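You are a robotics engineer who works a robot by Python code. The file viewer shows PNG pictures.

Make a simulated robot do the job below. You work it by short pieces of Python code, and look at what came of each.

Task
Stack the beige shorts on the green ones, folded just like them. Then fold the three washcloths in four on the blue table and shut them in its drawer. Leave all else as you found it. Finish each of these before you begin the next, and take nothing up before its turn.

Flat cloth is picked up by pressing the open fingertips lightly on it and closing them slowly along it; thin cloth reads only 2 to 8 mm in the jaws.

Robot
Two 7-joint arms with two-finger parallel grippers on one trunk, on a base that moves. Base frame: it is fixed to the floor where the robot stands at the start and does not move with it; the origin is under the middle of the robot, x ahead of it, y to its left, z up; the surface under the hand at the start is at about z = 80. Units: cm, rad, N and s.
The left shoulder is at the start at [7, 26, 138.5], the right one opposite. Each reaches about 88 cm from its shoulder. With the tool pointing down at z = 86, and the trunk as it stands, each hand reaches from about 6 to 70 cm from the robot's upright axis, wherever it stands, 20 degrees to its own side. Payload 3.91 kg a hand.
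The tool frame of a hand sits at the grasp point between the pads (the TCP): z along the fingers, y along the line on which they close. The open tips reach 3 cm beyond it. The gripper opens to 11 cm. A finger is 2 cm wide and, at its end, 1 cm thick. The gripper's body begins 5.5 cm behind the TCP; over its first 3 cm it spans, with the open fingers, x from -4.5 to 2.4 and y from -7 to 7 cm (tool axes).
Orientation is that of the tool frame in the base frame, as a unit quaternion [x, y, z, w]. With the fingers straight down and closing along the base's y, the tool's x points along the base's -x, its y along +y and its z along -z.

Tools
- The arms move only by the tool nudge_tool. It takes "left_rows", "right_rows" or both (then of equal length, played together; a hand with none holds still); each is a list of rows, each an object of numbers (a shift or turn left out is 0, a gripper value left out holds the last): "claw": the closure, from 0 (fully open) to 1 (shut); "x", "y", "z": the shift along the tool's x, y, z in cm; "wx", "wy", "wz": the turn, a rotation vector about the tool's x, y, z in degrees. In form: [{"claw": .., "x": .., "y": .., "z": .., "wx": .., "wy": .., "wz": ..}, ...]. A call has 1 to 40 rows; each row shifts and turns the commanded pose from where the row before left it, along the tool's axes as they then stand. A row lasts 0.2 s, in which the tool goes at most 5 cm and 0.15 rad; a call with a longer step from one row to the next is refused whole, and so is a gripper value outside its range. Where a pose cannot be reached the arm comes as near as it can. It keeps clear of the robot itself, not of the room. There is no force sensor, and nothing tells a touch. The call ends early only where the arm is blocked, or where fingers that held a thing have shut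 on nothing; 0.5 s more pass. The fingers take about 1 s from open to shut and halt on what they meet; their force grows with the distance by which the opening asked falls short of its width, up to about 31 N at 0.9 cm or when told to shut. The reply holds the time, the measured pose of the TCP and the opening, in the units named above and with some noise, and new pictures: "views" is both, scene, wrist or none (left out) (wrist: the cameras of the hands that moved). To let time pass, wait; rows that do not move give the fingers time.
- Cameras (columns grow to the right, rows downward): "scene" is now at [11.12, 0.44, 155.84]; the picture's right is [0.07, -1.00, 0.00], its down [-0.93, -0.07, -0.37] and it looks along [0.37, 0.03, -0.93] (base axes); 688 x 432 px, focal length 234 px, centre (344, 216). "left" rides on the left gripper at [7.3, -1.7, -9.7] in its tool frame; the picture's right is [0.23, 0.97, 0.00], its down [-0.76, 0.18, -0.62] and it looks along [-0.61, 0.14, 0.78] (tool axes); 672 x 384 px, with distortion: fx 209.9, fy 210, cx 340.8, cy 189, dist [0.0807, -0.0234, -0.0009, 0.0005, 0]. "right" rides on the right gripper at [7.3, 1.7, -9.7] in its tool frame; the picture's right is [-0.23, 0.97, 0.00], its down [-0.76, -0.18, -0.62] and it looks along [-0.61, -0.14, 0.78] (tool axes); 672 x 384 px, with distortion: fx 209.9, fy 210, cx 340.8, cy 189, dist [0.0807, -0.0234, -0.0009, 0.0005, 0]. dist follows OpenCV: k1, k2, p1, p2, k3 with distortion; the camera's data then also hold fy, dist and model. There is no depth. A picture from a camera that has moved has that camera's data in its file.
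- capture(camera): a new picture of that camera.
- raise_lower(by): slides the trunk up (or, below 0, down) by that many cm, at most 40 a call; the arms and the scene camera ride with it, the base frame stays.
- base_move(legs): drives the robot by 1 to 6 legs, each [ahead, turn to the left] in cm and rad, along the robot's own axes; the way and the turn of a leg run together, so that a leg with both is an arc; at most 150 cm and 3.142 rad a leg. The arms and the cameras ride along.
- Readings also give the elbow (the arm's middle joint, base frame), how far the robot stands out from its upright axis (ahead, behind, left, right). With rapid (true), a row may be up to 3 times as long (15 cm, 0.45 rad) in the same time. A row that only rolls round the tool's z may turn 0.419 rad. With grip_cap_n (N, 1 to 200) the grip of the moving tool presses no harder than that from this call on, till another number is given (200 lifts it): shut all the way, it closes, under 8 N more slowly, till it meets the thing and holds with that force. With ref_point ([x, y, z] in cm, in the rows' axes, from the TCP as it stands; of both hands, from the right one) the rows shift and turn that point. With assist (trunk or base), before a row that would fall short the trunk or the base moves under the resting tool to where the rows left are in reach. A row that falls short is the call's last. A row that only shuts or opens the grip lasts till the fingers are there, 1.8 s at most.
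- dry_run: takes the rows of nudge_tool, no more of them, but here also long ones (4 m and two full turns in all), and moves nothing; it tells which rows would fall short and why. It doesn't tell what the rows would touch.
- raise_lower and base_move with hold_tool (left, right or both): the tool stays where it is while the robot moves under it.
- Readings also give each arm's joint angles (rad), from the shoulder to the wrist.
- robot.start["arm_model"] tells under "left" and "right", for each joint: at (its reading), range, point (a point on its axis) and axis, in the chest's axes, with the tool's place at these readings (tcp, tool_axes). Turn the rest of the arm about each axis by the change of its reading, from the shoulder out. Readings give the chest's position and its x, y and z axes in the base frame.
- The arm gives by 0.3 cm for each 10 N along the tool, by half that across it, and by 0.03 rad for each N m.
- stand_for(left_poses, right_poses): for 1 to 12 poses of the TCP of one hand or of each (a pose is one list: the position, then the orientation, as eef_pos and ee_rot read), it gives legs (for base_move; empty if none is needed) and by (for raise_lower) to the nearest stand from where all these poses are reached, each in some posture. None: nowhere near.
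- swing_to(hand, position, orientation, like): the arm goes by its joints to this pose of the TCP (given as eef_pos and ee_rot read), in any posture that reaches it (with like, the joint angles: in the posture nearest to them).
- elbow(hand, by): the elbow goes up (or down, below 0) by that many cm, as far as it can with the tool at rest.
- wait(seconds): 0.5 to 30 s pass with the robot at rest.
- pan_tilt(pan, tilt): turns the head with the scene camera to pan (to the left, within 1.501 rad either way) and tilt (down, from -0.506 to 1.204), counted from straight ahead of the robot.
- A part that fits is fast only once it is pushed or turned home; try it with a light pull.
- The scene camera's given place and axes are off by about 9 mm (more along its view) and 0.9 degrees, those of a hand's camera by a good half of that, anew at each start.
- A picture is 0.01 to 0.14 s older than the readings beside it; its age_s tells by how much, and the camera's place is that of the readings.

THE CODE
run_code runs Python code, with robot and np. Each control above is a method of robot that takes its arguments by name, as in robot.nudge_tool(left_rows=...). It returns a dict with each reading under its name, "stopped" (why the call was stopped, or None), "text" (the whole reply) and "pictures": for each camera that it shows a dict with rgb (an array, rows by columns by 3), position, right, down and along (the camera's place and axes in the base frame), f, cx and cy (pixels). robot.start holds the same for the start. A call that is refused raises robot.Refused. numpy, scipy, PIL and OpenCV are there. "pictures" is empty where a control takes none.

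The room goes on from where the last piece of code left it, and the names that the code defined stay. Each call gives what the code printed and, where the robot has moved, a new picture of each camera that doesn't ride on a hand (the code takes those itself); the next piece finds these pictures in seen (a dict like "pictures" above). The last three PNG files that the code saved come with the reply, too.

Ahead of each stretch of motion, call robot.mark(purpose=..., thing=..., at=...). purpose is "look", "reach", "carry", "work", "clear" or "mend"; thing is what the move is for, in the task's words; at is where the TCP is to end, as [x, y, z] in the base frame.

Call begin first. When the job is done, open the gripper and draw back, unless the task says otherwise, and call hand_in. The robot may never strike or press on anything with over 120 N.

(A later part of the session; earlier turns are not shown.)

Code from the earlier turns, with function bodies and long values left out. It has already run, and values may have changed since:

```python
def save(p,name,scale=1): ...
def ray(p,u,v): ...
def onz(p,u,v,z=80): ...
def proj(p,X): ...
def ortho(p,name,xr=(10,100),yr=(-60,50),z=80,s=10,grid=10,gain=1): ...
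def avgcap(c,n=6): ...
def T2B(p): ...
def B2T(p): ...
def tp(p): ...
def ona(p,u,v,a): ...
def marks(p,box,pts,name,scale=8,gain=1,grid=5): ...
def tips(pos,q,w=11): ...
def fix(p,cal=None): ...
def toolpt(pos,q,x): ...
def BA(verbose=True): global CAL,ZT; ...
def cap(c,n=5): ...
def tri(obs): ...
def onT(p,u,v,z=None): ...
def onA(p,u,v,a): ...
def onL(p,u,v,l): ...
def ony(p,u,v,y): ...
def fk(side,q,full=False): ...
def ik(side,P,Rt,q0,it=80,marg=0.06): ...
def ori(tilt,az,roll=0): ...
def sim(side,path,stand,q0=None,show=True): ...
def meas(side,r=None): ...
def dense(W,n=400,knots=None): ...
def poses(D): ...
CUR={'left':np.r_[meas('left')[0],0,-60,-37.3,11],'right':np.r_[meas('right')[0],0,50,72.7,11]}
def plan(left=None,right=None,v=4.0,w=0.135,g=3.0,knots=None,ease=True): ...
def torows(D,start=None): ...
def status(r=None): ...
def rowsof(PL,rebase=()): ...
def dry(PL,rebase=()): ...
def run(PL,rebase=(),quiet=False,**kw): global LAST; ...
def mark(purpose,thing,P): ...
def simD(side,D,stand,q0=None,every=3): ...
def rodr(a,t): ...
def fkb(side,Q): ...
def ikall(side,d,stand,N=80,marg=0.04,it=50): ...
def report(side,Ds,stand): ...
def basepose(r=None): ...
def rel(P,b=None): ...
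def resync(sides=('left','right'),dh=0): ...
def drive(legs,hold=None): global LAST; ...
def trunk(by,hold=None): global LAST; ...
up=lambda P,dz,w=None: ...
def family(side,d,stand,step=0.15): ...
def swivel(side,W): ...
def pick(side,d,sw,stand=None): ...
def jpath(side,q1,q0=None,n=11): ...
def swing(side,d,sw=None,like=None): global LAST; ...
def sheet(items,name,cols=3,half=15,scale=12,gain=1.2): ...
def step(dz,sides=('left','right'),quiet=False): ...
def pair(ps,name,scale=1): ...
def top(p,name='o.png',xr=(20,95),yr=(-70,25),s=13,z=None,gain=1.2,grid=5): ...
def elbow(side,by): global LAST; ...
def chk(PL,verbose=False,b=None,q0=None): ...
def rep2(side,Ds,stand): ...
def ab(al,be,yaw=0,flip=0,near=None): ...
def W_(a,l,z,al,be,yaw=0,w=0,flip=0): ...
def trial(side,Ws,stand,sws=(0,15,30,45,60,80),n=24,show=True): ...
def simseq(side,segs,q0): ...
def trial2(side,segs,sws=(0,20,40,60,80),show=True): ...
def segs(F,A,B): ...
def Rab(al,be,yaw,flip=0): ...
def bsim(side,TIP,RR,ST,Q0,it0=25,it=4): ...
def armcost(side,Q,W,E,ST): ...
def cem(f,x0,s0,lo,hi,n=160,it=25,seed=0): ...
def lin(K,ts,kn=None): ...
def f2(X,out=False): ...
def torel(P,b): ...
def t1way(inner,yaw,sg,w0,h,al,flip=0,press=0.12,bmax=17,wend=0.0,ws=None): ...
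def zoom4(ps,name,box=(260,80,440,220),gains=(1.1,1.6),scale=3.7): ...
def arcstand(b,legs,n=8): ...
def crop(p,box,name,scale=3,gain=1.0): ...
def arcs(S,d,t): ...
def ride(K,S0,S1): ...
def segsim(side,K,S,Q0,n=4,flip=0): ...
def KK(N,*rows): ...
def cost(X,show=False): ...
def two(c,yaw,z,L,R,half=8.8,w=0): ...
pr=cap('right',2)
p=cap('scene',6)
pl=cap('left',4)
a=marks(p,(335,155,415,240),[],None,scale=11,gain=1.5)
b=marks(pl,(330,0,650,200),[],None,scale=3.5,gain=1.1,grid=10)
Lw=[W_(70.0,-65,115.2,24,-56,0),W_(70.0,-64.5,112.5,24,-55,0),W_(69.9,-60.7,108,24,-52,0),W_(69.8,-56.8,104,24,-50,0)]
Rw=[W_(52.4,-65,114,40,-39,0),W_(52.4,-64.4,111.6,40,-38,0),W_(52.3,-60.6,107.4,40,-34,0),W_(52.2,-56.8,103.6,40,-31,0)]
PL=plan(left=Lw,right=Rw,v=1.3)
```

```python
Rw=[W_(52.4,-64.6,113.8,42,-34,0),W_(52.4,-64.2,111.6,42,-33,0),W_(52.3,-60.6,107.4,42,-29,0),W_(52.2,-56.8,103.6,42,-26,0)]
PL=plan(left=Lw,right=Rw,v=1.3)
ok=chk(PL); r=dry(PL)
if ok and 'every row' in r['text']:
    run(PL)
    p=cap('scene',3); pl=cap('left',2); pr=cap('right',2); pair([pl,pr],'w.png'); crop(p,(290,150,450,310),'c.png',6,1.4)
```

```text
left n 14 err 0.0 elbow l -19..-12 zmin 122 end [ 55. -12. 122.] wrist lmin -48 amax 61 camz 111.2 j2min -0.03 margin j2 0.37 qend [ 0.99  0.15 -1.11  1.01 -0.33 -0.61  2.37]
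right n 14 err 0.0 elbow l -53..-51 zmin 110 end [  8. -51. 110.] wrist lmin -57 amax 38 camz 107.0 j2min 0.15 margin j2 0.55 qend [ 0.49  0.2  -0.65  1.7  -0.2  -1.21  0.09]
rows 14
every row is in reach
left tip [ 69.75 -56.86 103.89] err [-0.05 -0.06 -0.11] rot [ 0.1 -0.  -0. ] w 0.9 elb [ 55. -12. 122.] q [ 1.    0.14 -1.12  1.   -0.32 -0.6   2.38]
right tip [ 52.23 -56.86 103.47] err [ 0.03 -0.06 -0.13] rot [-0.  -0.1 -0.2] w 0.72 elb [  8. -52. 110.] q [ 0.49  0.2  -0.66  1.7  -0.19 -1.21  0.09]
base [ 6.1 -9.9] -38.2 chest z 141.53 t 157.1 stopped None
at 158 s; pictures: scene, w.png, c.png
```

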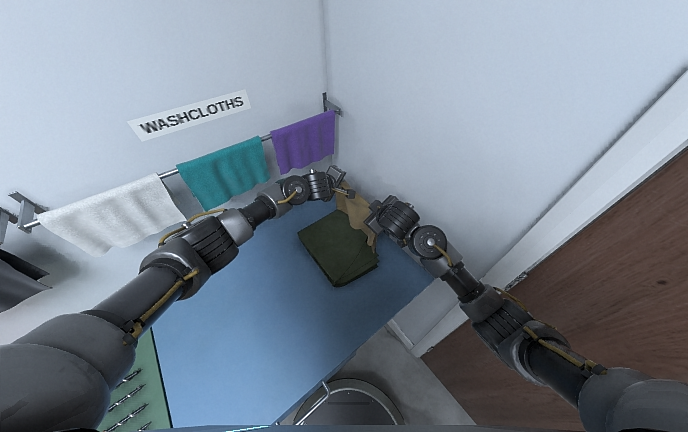

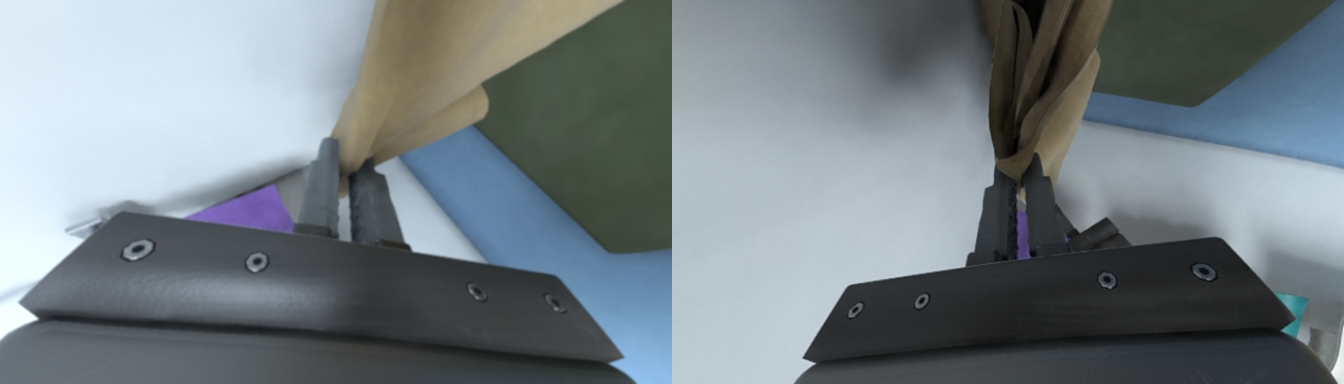

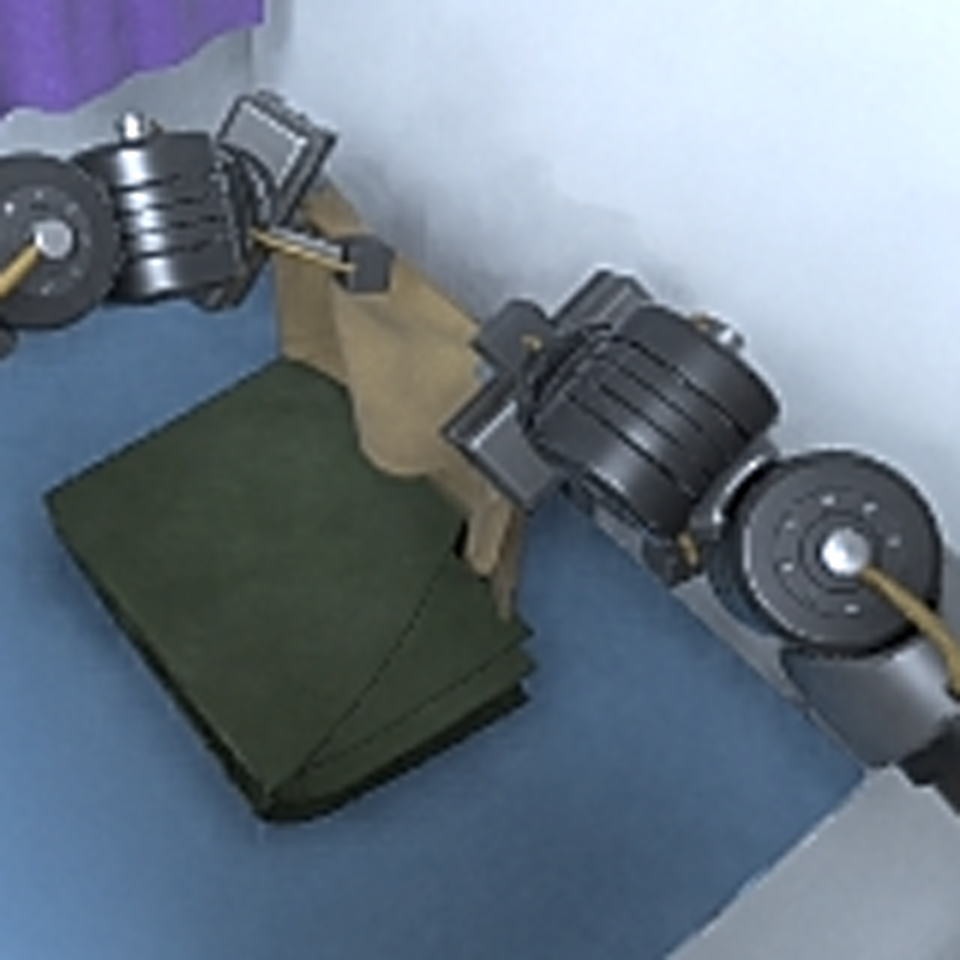

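```python
Lw=[W_(69.8,-51.3,98.5,24,-48,0),W_(69.8,-44.8,92.5,24,-44,0),W_(69.8,-41.2,88.8,24,-42,0)]
Rw=[W_(52.1,-51.3,98.4,42,-22,0),W_(52.0,-44.8,92.5,41,-17,0),W_(52.0,-41.2,88.8,40,-15,0)]
PL=plan(left=Lw,right=Rw,v=1.8)
ok=chk(PL); r=dry(PL)
if ok and 'every row' in r['text']:
    run(PL)
    p=cap('scene',3); pl=cap('left',2); pr=cap('right',2); pair([pl,pr],'w.png'); crop(p,(270,160,430,320),'c.png',6,1.4)
```

```text
left n 13 err 0.0 elbow l -12..0 zmin 116 end [ 55.   0. 116.] wrist lmin -41 amax 61 camz 96.7 j2min 0.15 margin j2 0.56 qend [ 0.75  0.4  -1.24  1.18 -0.18 -0.55  2.31]
right n 13 err 0.0 elbow l -51..-45 zmin 107 end [  8. -45. 107.] wrist lmin -51 amax 38 camz 93.3 j2min 0.08 margin j2 0.48 qend [ 0.39  0.08 -1.04  1.44  0.19 -1.    0.16]
rows 13
every row is in reach
left tip [ 69.72 -41.18  88.71] err [-0.08  0.02 -0.09] rot [0.1 0.  0. ] w 0.88 elb [ 55.   0. 116.] q [ 0.75  0.4  -1.23  1.18 -0.18 -0.55  2.31]
right tip [ 52.06 -41.34  88.8 ] err [ 0.06 -0.14  0.  ] rot [ 0.  -0.3 -0.3] w 0.71 elb [  8. -45. 107.] q [ 0.39  0.08 -1.04  1.44  0.2  -1.    0.16]
base [ 6.1 -9.9] -38.2 chest z 141.5 t 161.3 stopped None
at 162 s; pictures: scene, w.png, c.png
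```

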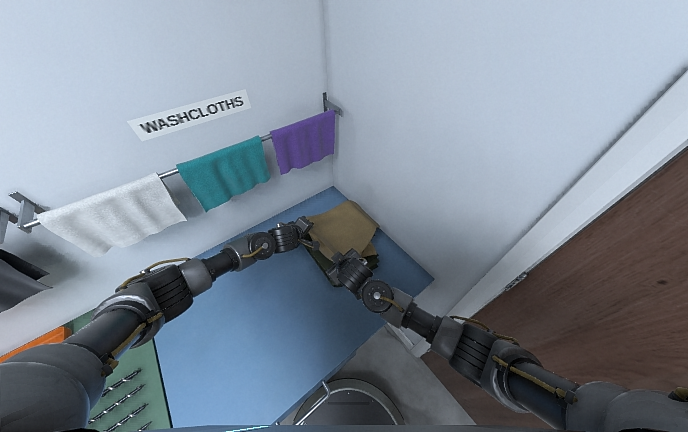

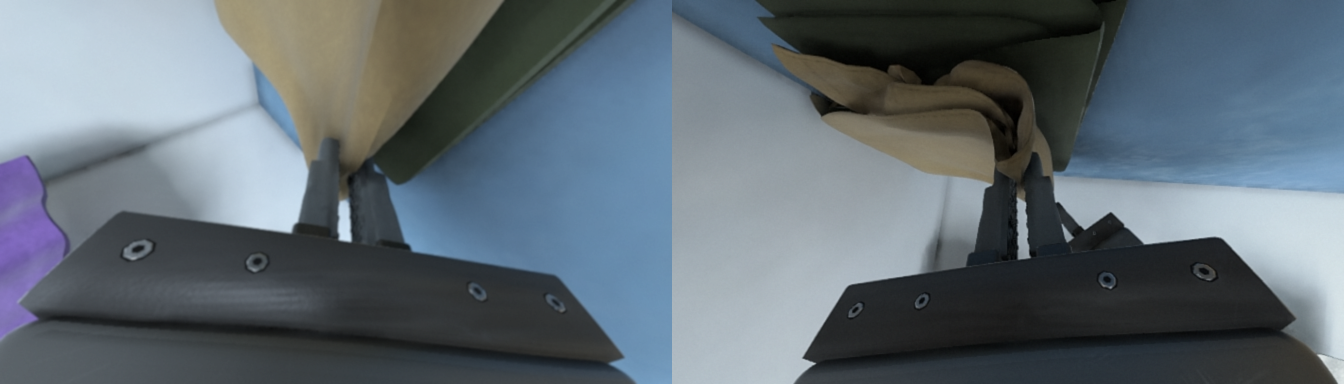

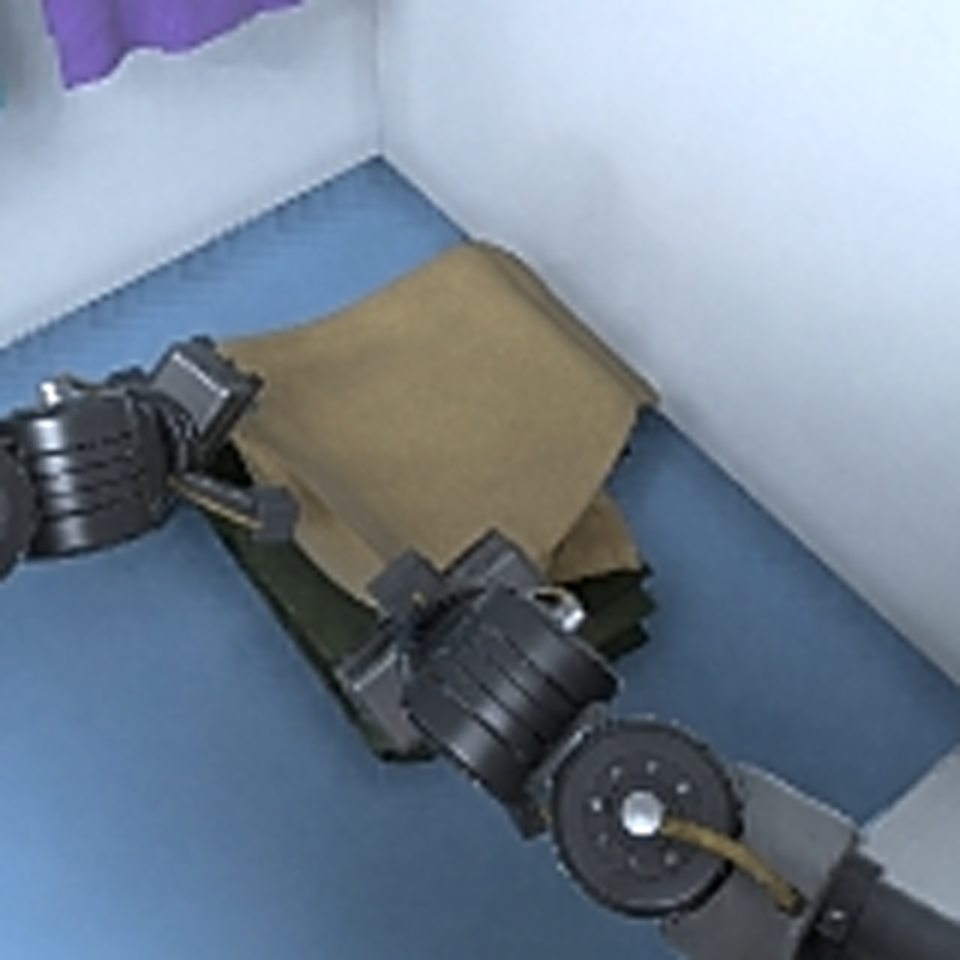

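```python
pr=cap('right',8); p=cap('scene',8)
marks(pr,(70,0,440,220),[],'a.png',scale=3.6,gain=2.0,grid=10)
top(p,'o.png',xr=(35,85),yr=(-70,-25),s=20,z=83.5,gain=1.5)
```

```text
at 162 s; pictures: a.png, o.png
```

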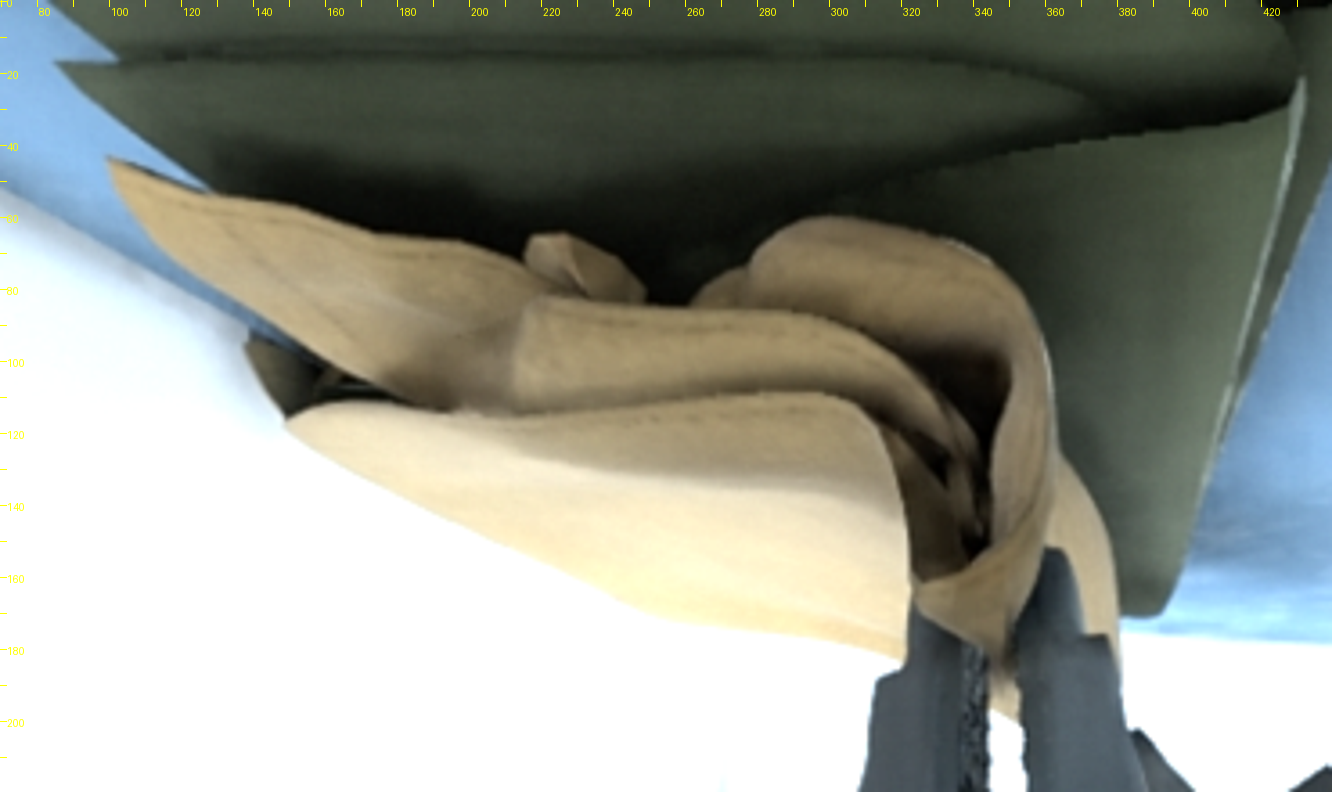

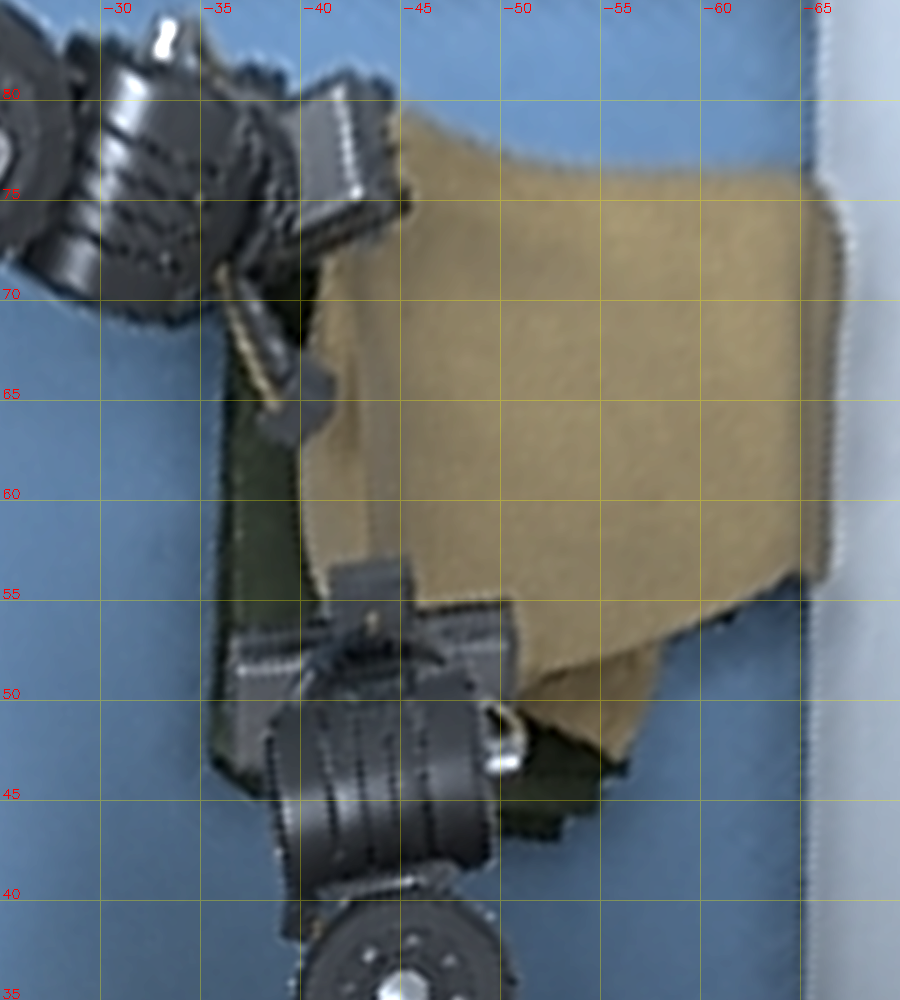

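```python
for uv in [(100,44),(215,70),(225,65),(248,82),(262,83),(278,73),(298,60),(340,68),(358,100),(86,17),(432,22),(382,171)]:
    print(uv,[onT(pr,*uv,z).round(1).tolist() for z in (82.3,83.3,84.3)])
print(B2T(fix(pr)['position']))
```

```text
(100, 44) [[48.6, -58.6, 82.3], [47.6, -56.7, 83.3], [46.6, -54.7, 84.3]]
(215, 70) [[51.1, -51.9, 82.3], [49.8, -50.6, 83.3], [48.6, -49.4, 84.3]]
(225, 65) [[50.6, -50.7, 82.3], [49.4, -49.5, 83.3], [48.2, -48.4, 84.3]]
(248, 82) [[52.4, -50.1, 82.3], [51.0, -49.0, 83.3], [49.6, -47.9, 84.3]]
(262, 83) [[52.5, -49.0, 82.3], [51.1, -48.0, 83.3], [49.7, -47.0, 84.3]]
(278, 73) [[51.4, -47.0, 82.3], [50.1, -46.2, 83.3], [48.9, -45.4, 84.3]]
(298, 60) [[50.3, -45.0, 82.3], [49.1, -44.4, 83.3], [47.9, -43.8, 84.3]]
(340, 68) [[51.1, -42.3, 82.3], [49.8, -42.0, 83.3], [48.6, -41.6, 84.3]]
(358, 100) [[54.8, -41.5, 82.3], [53.2, -41.2, 83.3], [51.5, -40.9, 84.3]]
(86, 17) [[46.7, -56.7, 82.3], [45.9, -55.0, 83.3], [45.1, -53.2, 84.3]]
(432, 22) [[48.3, -37.1, 82.3], [47.4, -37.3, 83.3], [46.4, -37.5, 84.3]]
(382, 171) [[78.0, -39.3, 82.3], [74.2, -39.2, 83.3], [70.3, -39.2, 84.3]]
[ 38.35671543 -38.74660896  92.51555451]
at 162 s; pictures: none, as the robot has not moved
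```

```python
Lw=[W_(69.8,-38.3,86.4,23,-43,0),W_(69.7,-36.6,84.4,22,-44,0)]
Rw=[W_(52.0,-38.3,86.4,39,-16,0),W_(51.9,-36.6,84.5,38,-16,0)]
PL=plan(left=Lw,right=Rw,v=1.3)
ok=chk(PL); r=dry(PL)
if 'every row' in r['text']:
    run(PL)
    p=cap('scene',4); pl=cap('left',2); pr=cap('right',4); pair([pl,pr],'w.png'); marks(pr,(70,0,440,220),[],'a.png',scale=3.6,gain=2.0,grid=10); top(p,'o.png',xr=(35,85),yr=(-70,-25),s=20,z=83.5,gain=1.5)
```

```text
left n 6 err 0.0 elbow l 0..4 zmin 114 end [ 54.   4. 114.] wrist lmin -28 amax 61 camz 92.5 j2min 0.40 margin j7 0.70 qend [ 0.67  0.46 -1.26  1.14 -0.09 -0.39  2.28]
right n 6 err 0.0 elbow l -45..-42 zmin 107 end [ 10. -42. 107.] wrist lmin -38 amax 38 camz 89.5 j2min -0.01 margin j2 0.39 qend [ 0.38 -0.01 -1.18  1.27  0.34 -0.95  0.15]
rows 6
every row is in reach
left tip [ 69.61 -36.66  84.46] err [-0.09 -0.06  0.06] rot [-0.1 -0.   0.4] w 0.9 elb [ 54.   4. 114.] q [ 0.67  0.46 -1.26  1.14 -0.08 -0.39  2.28]
right tip [ 52.   -36.76  84.77] err [ 0.1  -0.16  0.27] rot [-0.3 -0.7  0.1] w 0.8 elb [ 10. -42. 107.] q [ 0.39 -0.01 -1.18  1.28  0.35 -0.94  0.14]
base [ 6.1 -9.9] -38.2 chest z 141.49 t 163.3 stopped None
at 164 s; pictures: scene, w.png, a.png, o.png
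```

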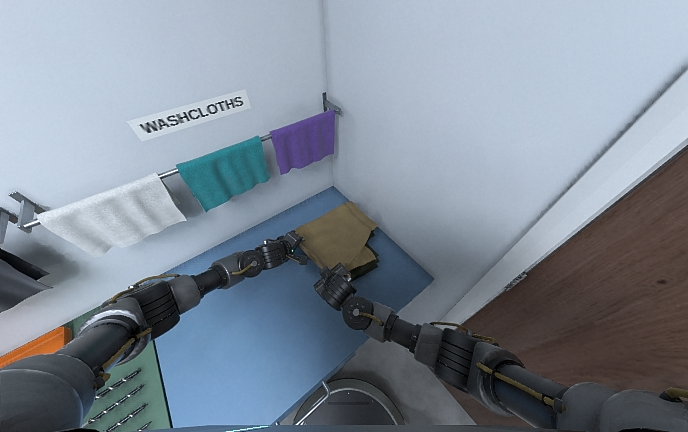

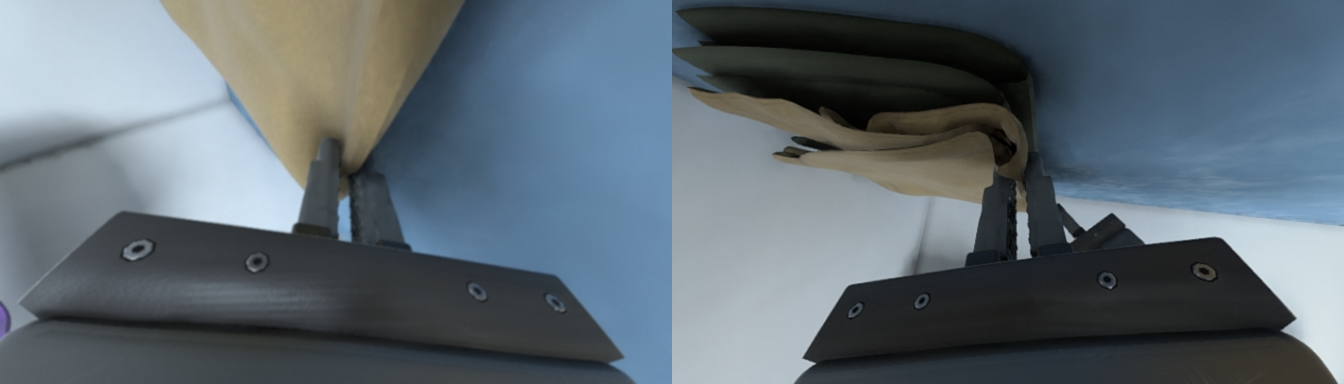

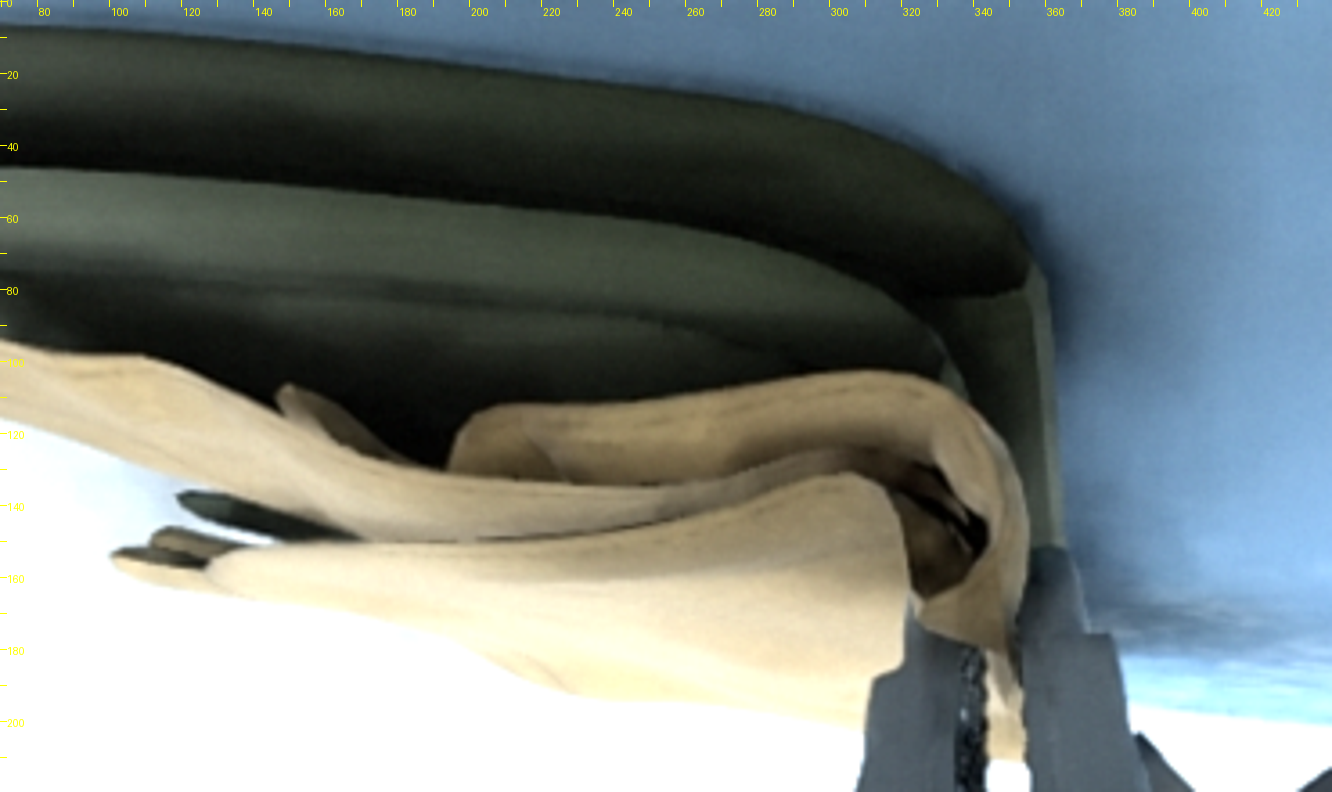

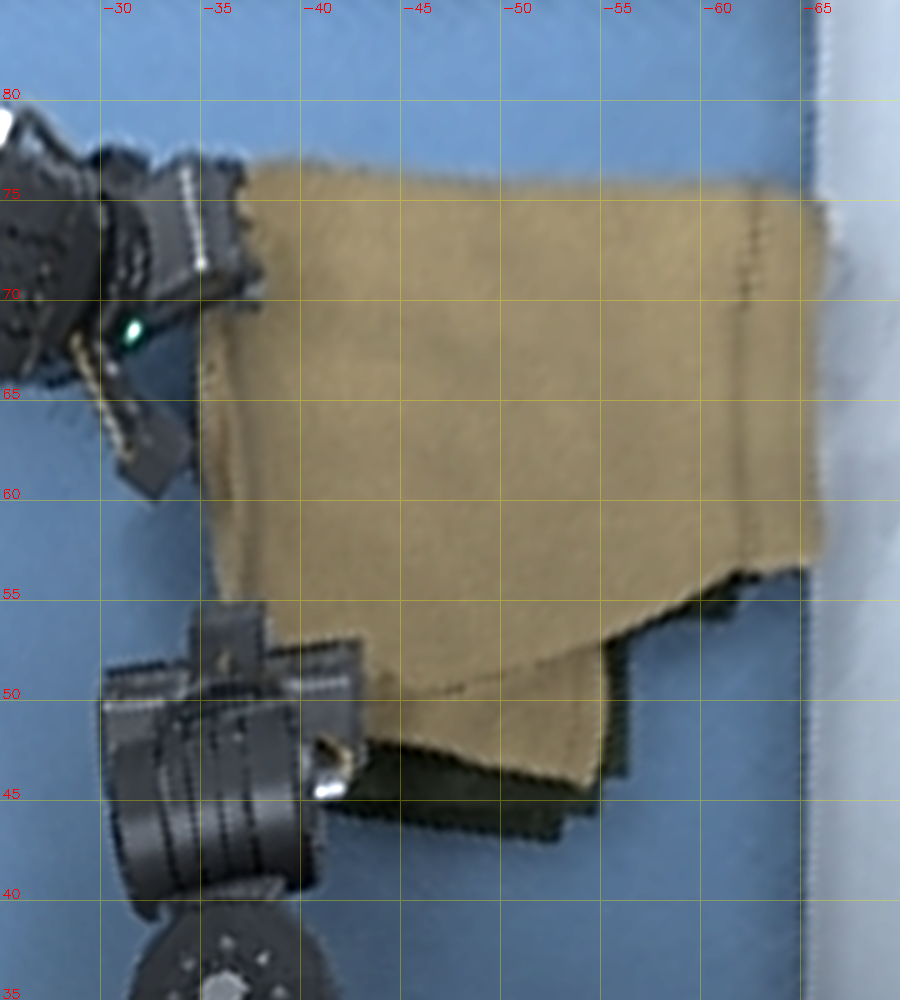

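```python
Lw=[W_(69.7,-36.3,84.9,22,-36,0,2.5),W_(69.7,-36.0,86.3,23,-22,0,7)]
Rw=[W_(51.9,-36.4,85.0,38,-14,0,2.5),W_(51.9,-36.2,86.5,36,-10,0,7)]
PL=plan(left=Lw,right=Rw,v=1.3,g=1.2)
ok=chk(PL); r=dry(PL)
if 'every row' in r['text']:
    mark('clear','beige shorts',Lw[-1]); run(PL)
    p=cap('scene',4); pl=cap('left',2); pr=cap('right',4); pair([pl,pr],'w.png'); marks(pr,(10,0,440,220),[],'a.png',scale=3.2,gain=2.0,grid=10); top(p,'o.png',xr=(35,85),yr=(-70,-25),s=20,z=83.5,gain=1.5)
```

```text
left n 7 err 0.0 elbow l -1..4 zmin 115 end [ 56.  -1. 118.] wrist lmin -28 amax 63 camz 92.5 j2min 0.39 margin j7 0.61 qend [ 0.82  0.39 -1.22  1.15 -0.56 -0.76  2.39]
right n 7 err 0.0 elbow l -41..-41 zmin 107 end [  9. -41. 107.] wrist lmin -34 amax 39 camz 89.5 j2min -0.02 margin j2 0.38 qend [ 0.35 -0.02 -1.01  1.36  0.17 -1.03  0.18]
  !! right arm may change posture
rows 7
every row is in reach
left tip [ 69.66 -35.99  86.37] err [-0.04  0.01  0.07] rot [ 0.1 -0.1 -0. ] w 7.04 elb [ 56.  -1. 118.] q [ 0.82  0.39 -1.22  1.15 -0.56 -0.77  2.39]
right tip [ 51.94 -36.21  86.51] err [ 0.04 -0.01  0.01] rot [ 0.   0.1 -0.1] w 6.97 elb [  9. -41. 107.] q [ 0.35 -0.02 -1.01  1.36  0.17 -1.03  0.18]
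base [ 6.1 -9.9] -38.2 chest z 141.56 t 165.6 stopped None
at 166 s; pictures: scene, w.png, a.png, o.png
```

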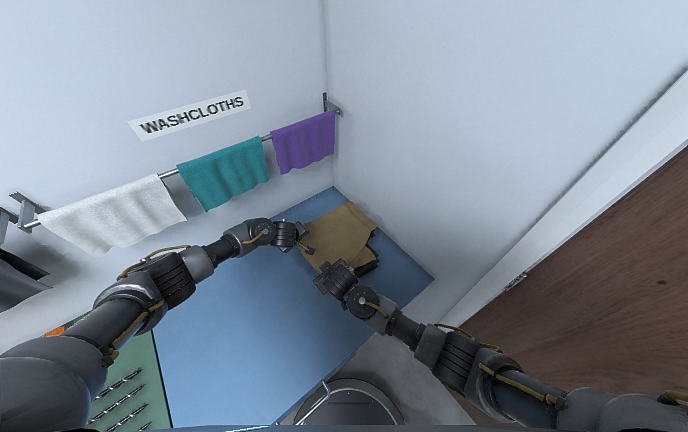

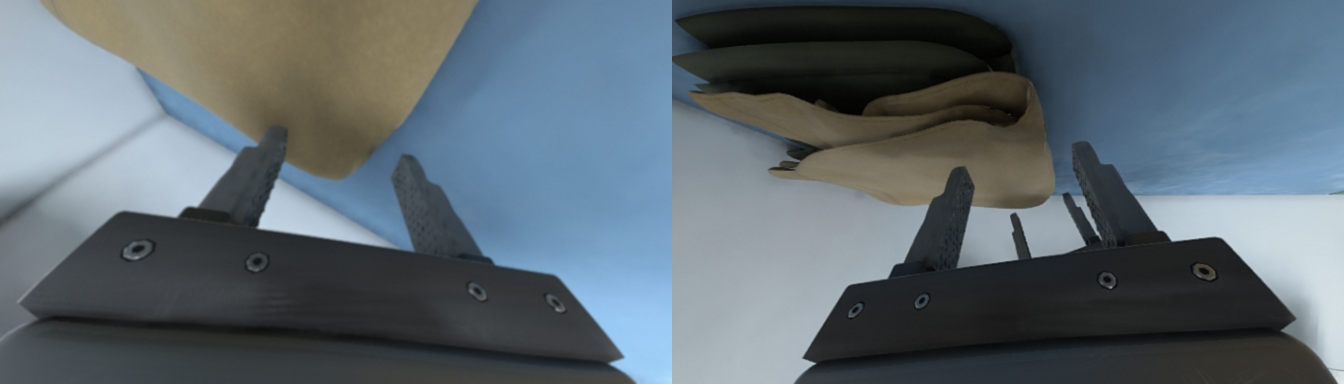

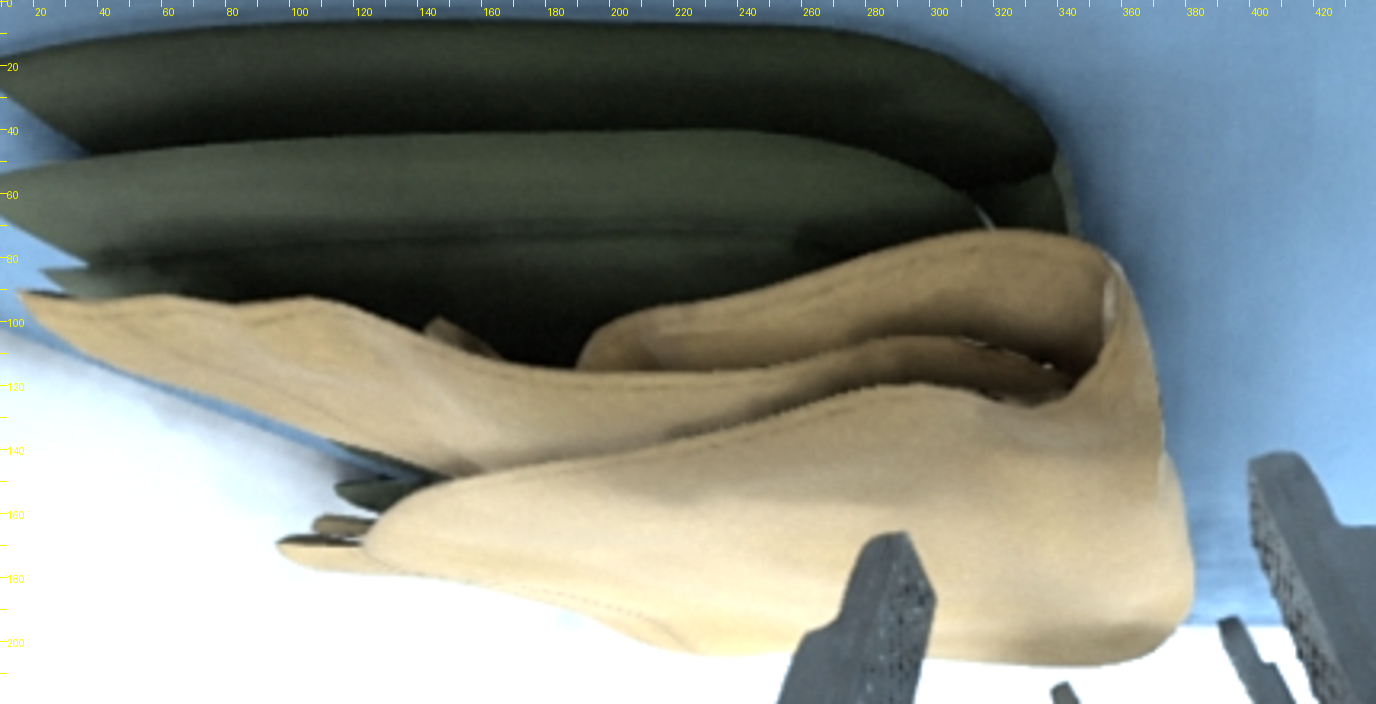

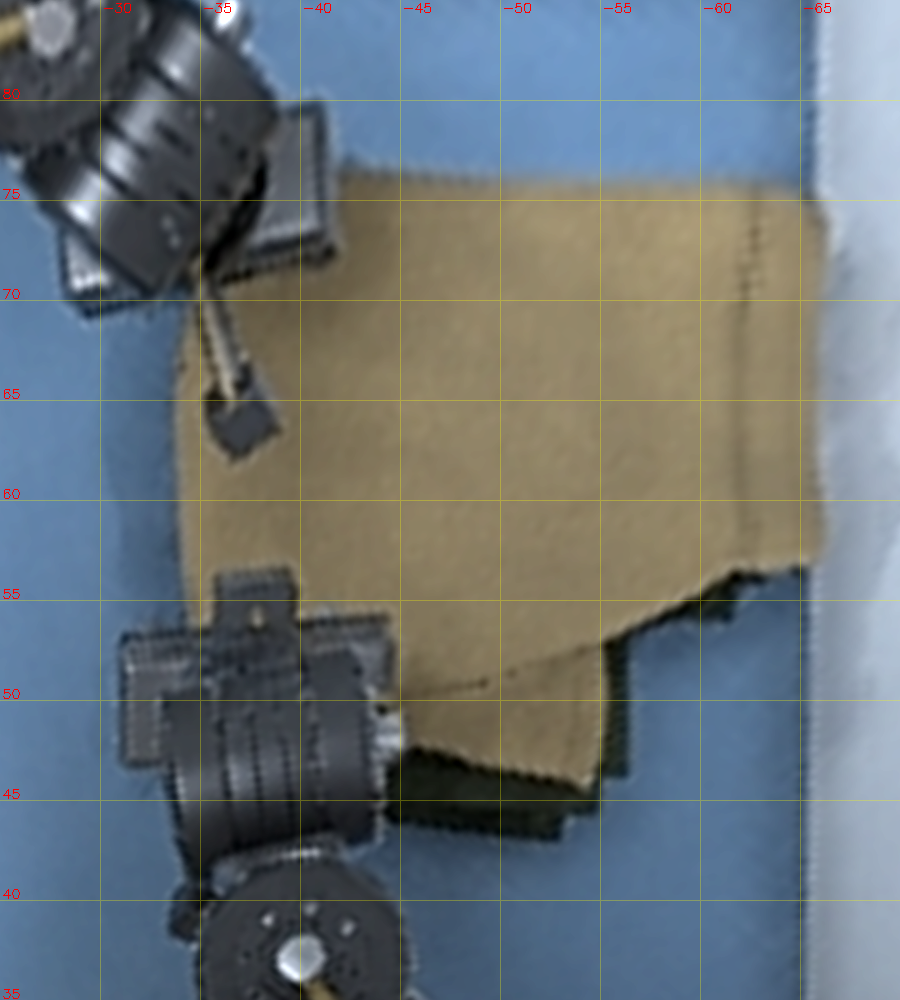

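```python
def t1c(inner,zlow,al,be,yaw,sg,ws,flip=0):
    R=Rab(np.array(float(al)),np.array(float(be)),np.array(float(yaw)),flip); out=[]
    for w in ws:
        c=np.array([inner[0],inner[1],zlow+abs(np.sin(np.radians(al)))])-sg*max(w,1.0)/2*R[:,1]
        out.append(np.r_[c,ab(al,be,yaw,flip),w])
    return out
ws=[8.5,7,6,5,4,3,2,1,0]
TL=t1c((70.2,-41.0),84.2,23,-15,0,-1,ws); TR=t1c((53.2,-41.0),84.2,35,-15,0,-1,ws)
print(np.round(TL[0],1),np.round(TR[0],1))
PL=plan(left=[up(TL[0],2.2),up(TL[0],0.3)],right=[up(TR[0],2.2),up(TR[0],0.3)],v=1.2,g=1.2)
ok=chk(PL); r=dry(PL)
if 'every row' in r['text']:
    mark('mend','beige shorts',TL[0]); run(PL)
    pl=cap('left',2); pr=cap('right',4); pair([pl,pr],'w.png'); marks(pr,(10,0,470,220),[],'a.png',scale=3,gain=2.0,grid=10)
```

```text
[ 70.2 -36.9  83.5  27.2 -31.4 -34.4   8.5] [ 53.2 -36.9  83.7  37.7 -20.3 -25.    8.5]
left n 4 err 0.0 elbow l -6..-1 zmin 118 end [ 55.  -6. 118.] wrist lmin -32 amax 63 camz 93.3 j2min 0.26 margin j7 0.61 qend [ 0.86  0.26 -1.24  0.9  -0.6  -0.75  2.34]
right n 4 err 0.0 elbow l -41..-41 zmin 107 end [ 11. -41. 108.] wrist lmin -34 amax 41 camz 89.8 j2min -0.06 margin j2 0.34 qend [ 0.41 -0.06 -1.11  1.19  0.26 -0.96  0.17]
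  !! right arm may change posture
rows 4
every row is in reach
left tip [ 70.19 -36.94  83.88] err [-0.01 -0.04  0.09] rot [0.  0.1 0.2] w 8.54 elb [ 55.  -6. 118.] q [ 0.86  0.26 -1.22  0.91 -0.61 -0.76  2.33]
right tip [ 53.25 -36.94  83.93] err [ 0.05 -0.05 -0.04] rot [0.4 0.  0.1] w 8.47 elb [ 11. -41. 108.] q [ 0.4  -0.06 -1.1   1.19  0.24 -0.96  0.17]
base [ 6.1 -9.9] -38.2 chest z 141.56 t 166.8 stopped None
at 167 s; pictures: scene, w.png, a.png
```

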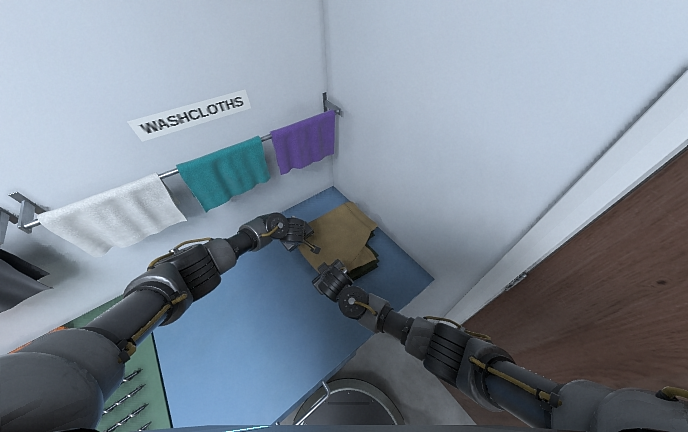

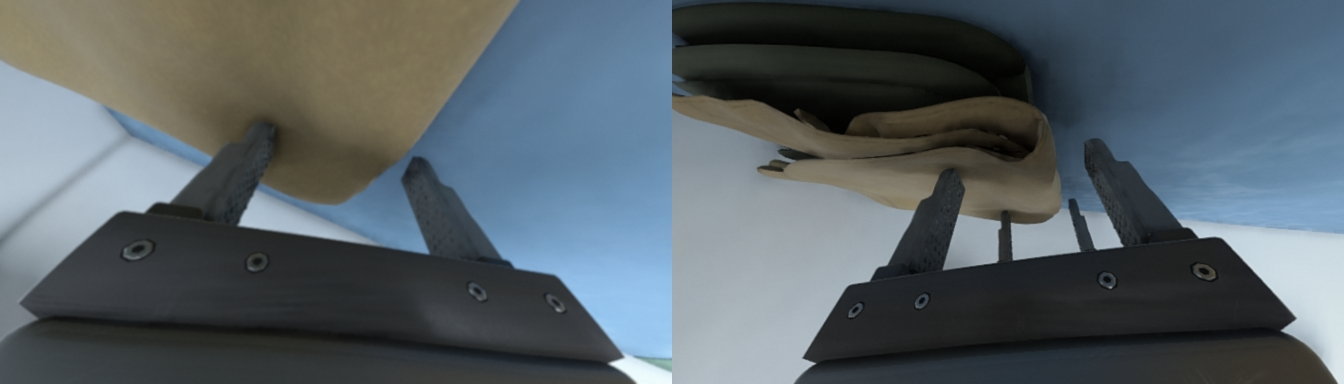

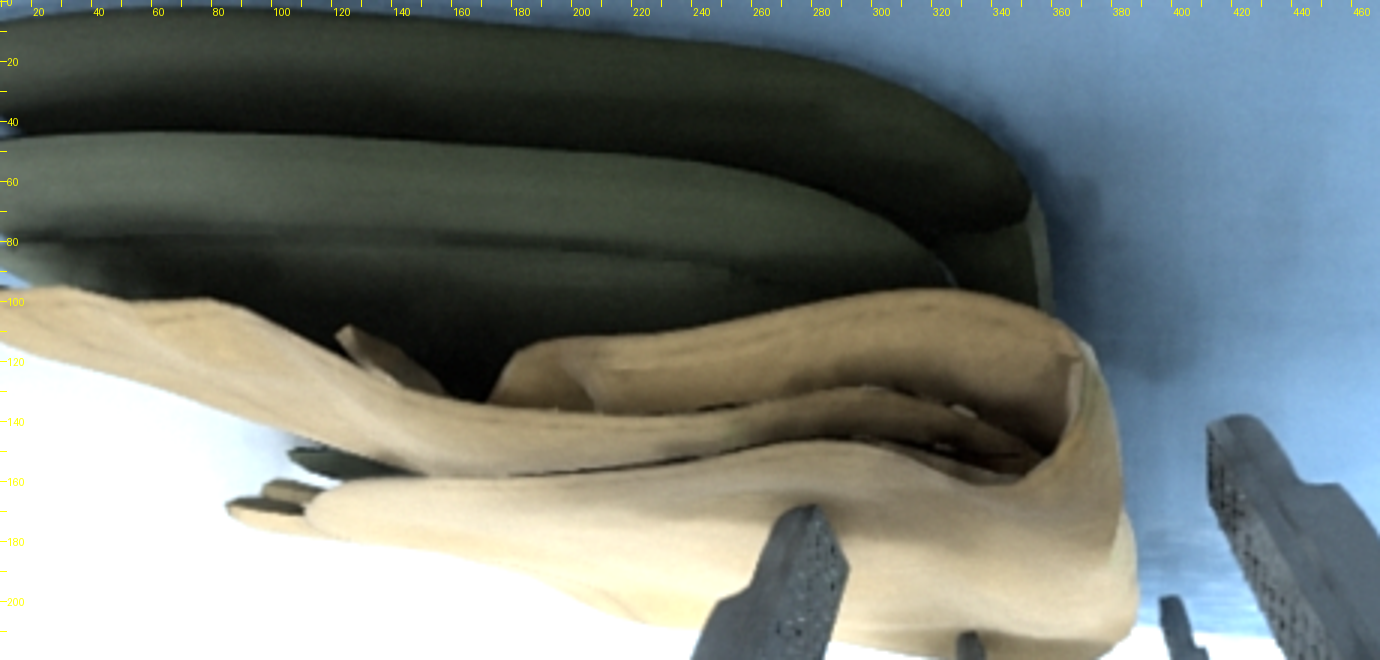

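```python
step({'left':-0.35,'right':-0.5})
dzl=CUR['left'][2]-TL[0][2]; dzr=CUR['right'][2]-TR[0][2]
PL=plan(left=[up(x,dzl) for x in TL[1:]],right=[up(x,dzr) for x in TR[1:]],g=0.55,ease=False)
k=int(np.argmin(np.abs(PL['left'][:,6]-4.6))); print(len(PL['left']),k)
run({s:PL[s][:k+1] for s in PL})
pl=cap('left',2); pr=cap('right',4); pair([pl,pr],'w.png'); marks(pr,(100,40,470,260),[],'a.png',scale=3.5,gain=2.0,grid=10)
```

```text
left tip [ 70.23 -36.87  83.45] err [0.03 0.02 0.01] rot [-0.1  0.1  0.1] w 8.54 elb [ 54.  -6. 118.] q [ 0.85  0.25 -1.23  0.89 -0.59 -0.74  2.32]
right tip [ 53.21 -36.94  83.5 ] err [ 0.01 -0.05  0.02] rot [-0.1 -0.   0. ] w 8.5 elb [ 11. -40. 108.] q [ 0.4  -0.07 -1.11  1.17  0.25 -0.94  0.17]
base [ 6.1 -9.9] -38.2 chest z 141.57 t 168.3 stopped None
17 7
left tip [ 70.24 -38.67  83.93] err [0.04 0.02 0.01] rot [-0.   0.1  0. ] w 4.7 elb [ 54.  -8. 118.] q [ 0.87  0.2  -1.22  0.81 -0.59 -0.73  2.29]
right tip [ 53.2  -38.64  84.  ] err [0.   0.05 0.04] rot [0.  0.2 0.1] w 4.76 elb [ 11. -41. 108.] q [ 0.41 -0.05 -1.06  1.2   0.21 -0.95  0.16]
base [ 6.1 -9.9] -38.2 chest z 141.56 t 170.9 stopped None
at 171 s; pictures: scene, w.png, a.png
```

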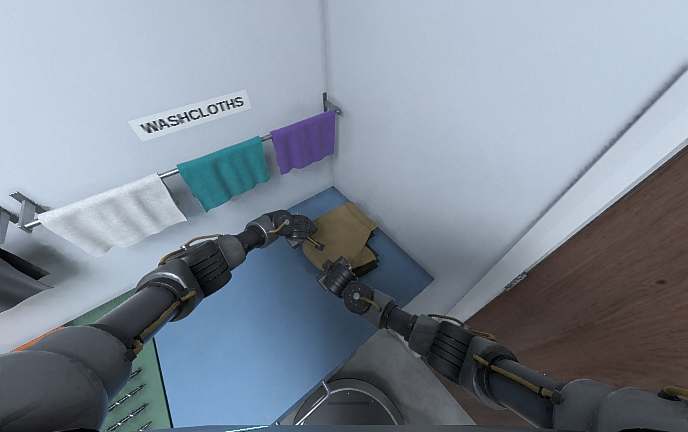

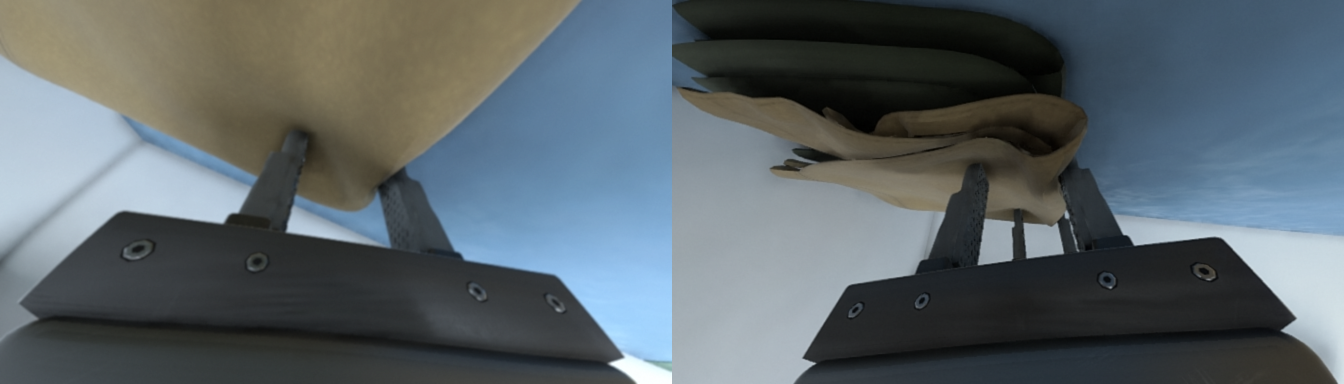

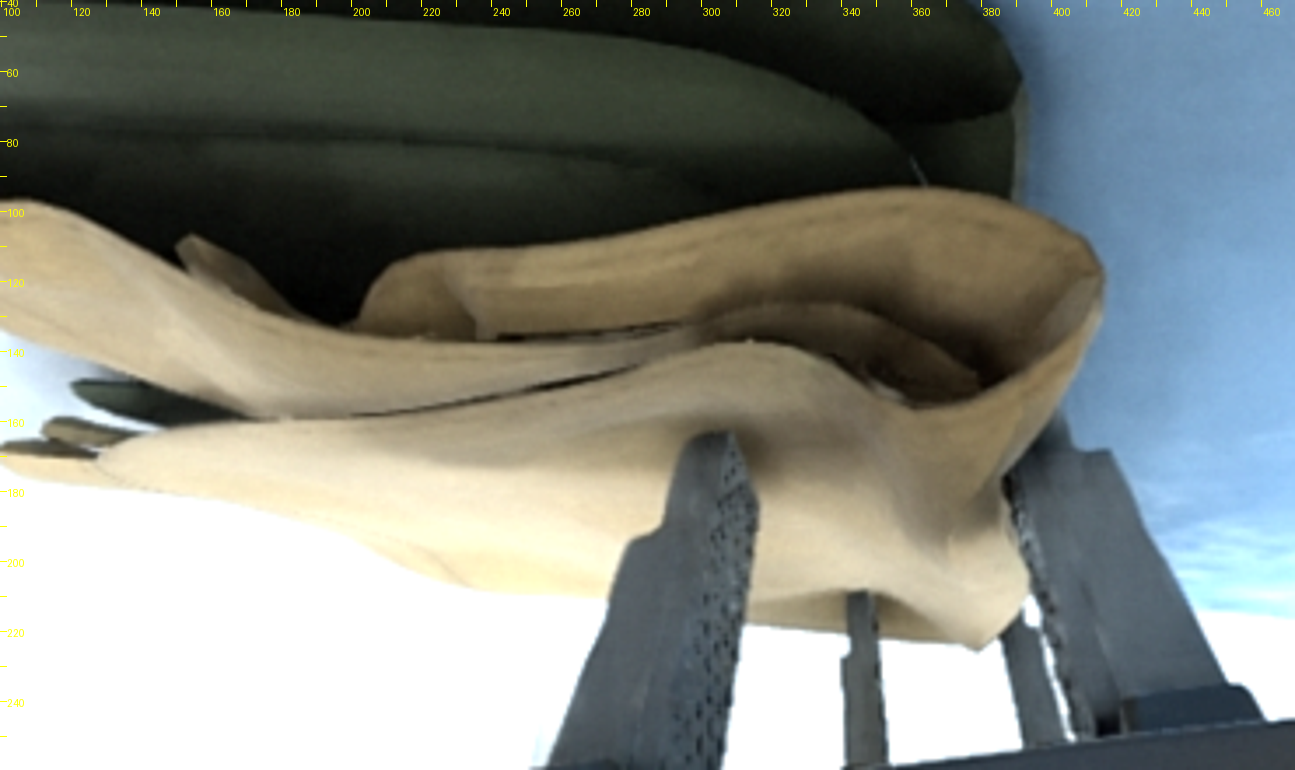

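```python
rest={s:PL[s][k:].copy() for s in PL}
for s in rest: rest[s][1:,2]-=0.25
run(rest)
pl=cap('left',2); pr=cap('right',4); pair([pl,pr],'w.png'); marks(pr,(100,40,470,260),[],'a.png',scale=3.5,gain=2.0,grid=10)
p=cap('scene',3); top(p,'o.png',xr=(35,85),yr=(-70,-25),s=16,z=83.5,gain=1.5)
```

```text
left tip [ 70.25 -40.5   84.47] err [0.05 0.02 0.31] rot [ 0.1 -0.4 -0.1] w 1.19 elb [ 53. -11. 119.] q [ 0.9   0.14 -1.21  0.72 -0.57 -0.72  2.26]
right tip [ 53.2  -40.39  84.42] err [-0.    0.13  0.23] rot [ 0.4 -0.3 -0. ] w 1.06 elb [ 11. -43. 108.] q [ 0.42 -0.02 -1.04  1.22  0.16 -0.95  0.2 ]
base [ 6.1 -9.9] -38.2 chest z 141.52 t 173.7 stopped None
at 174 s; pictures: scene, w.png, a.png, o.png
```

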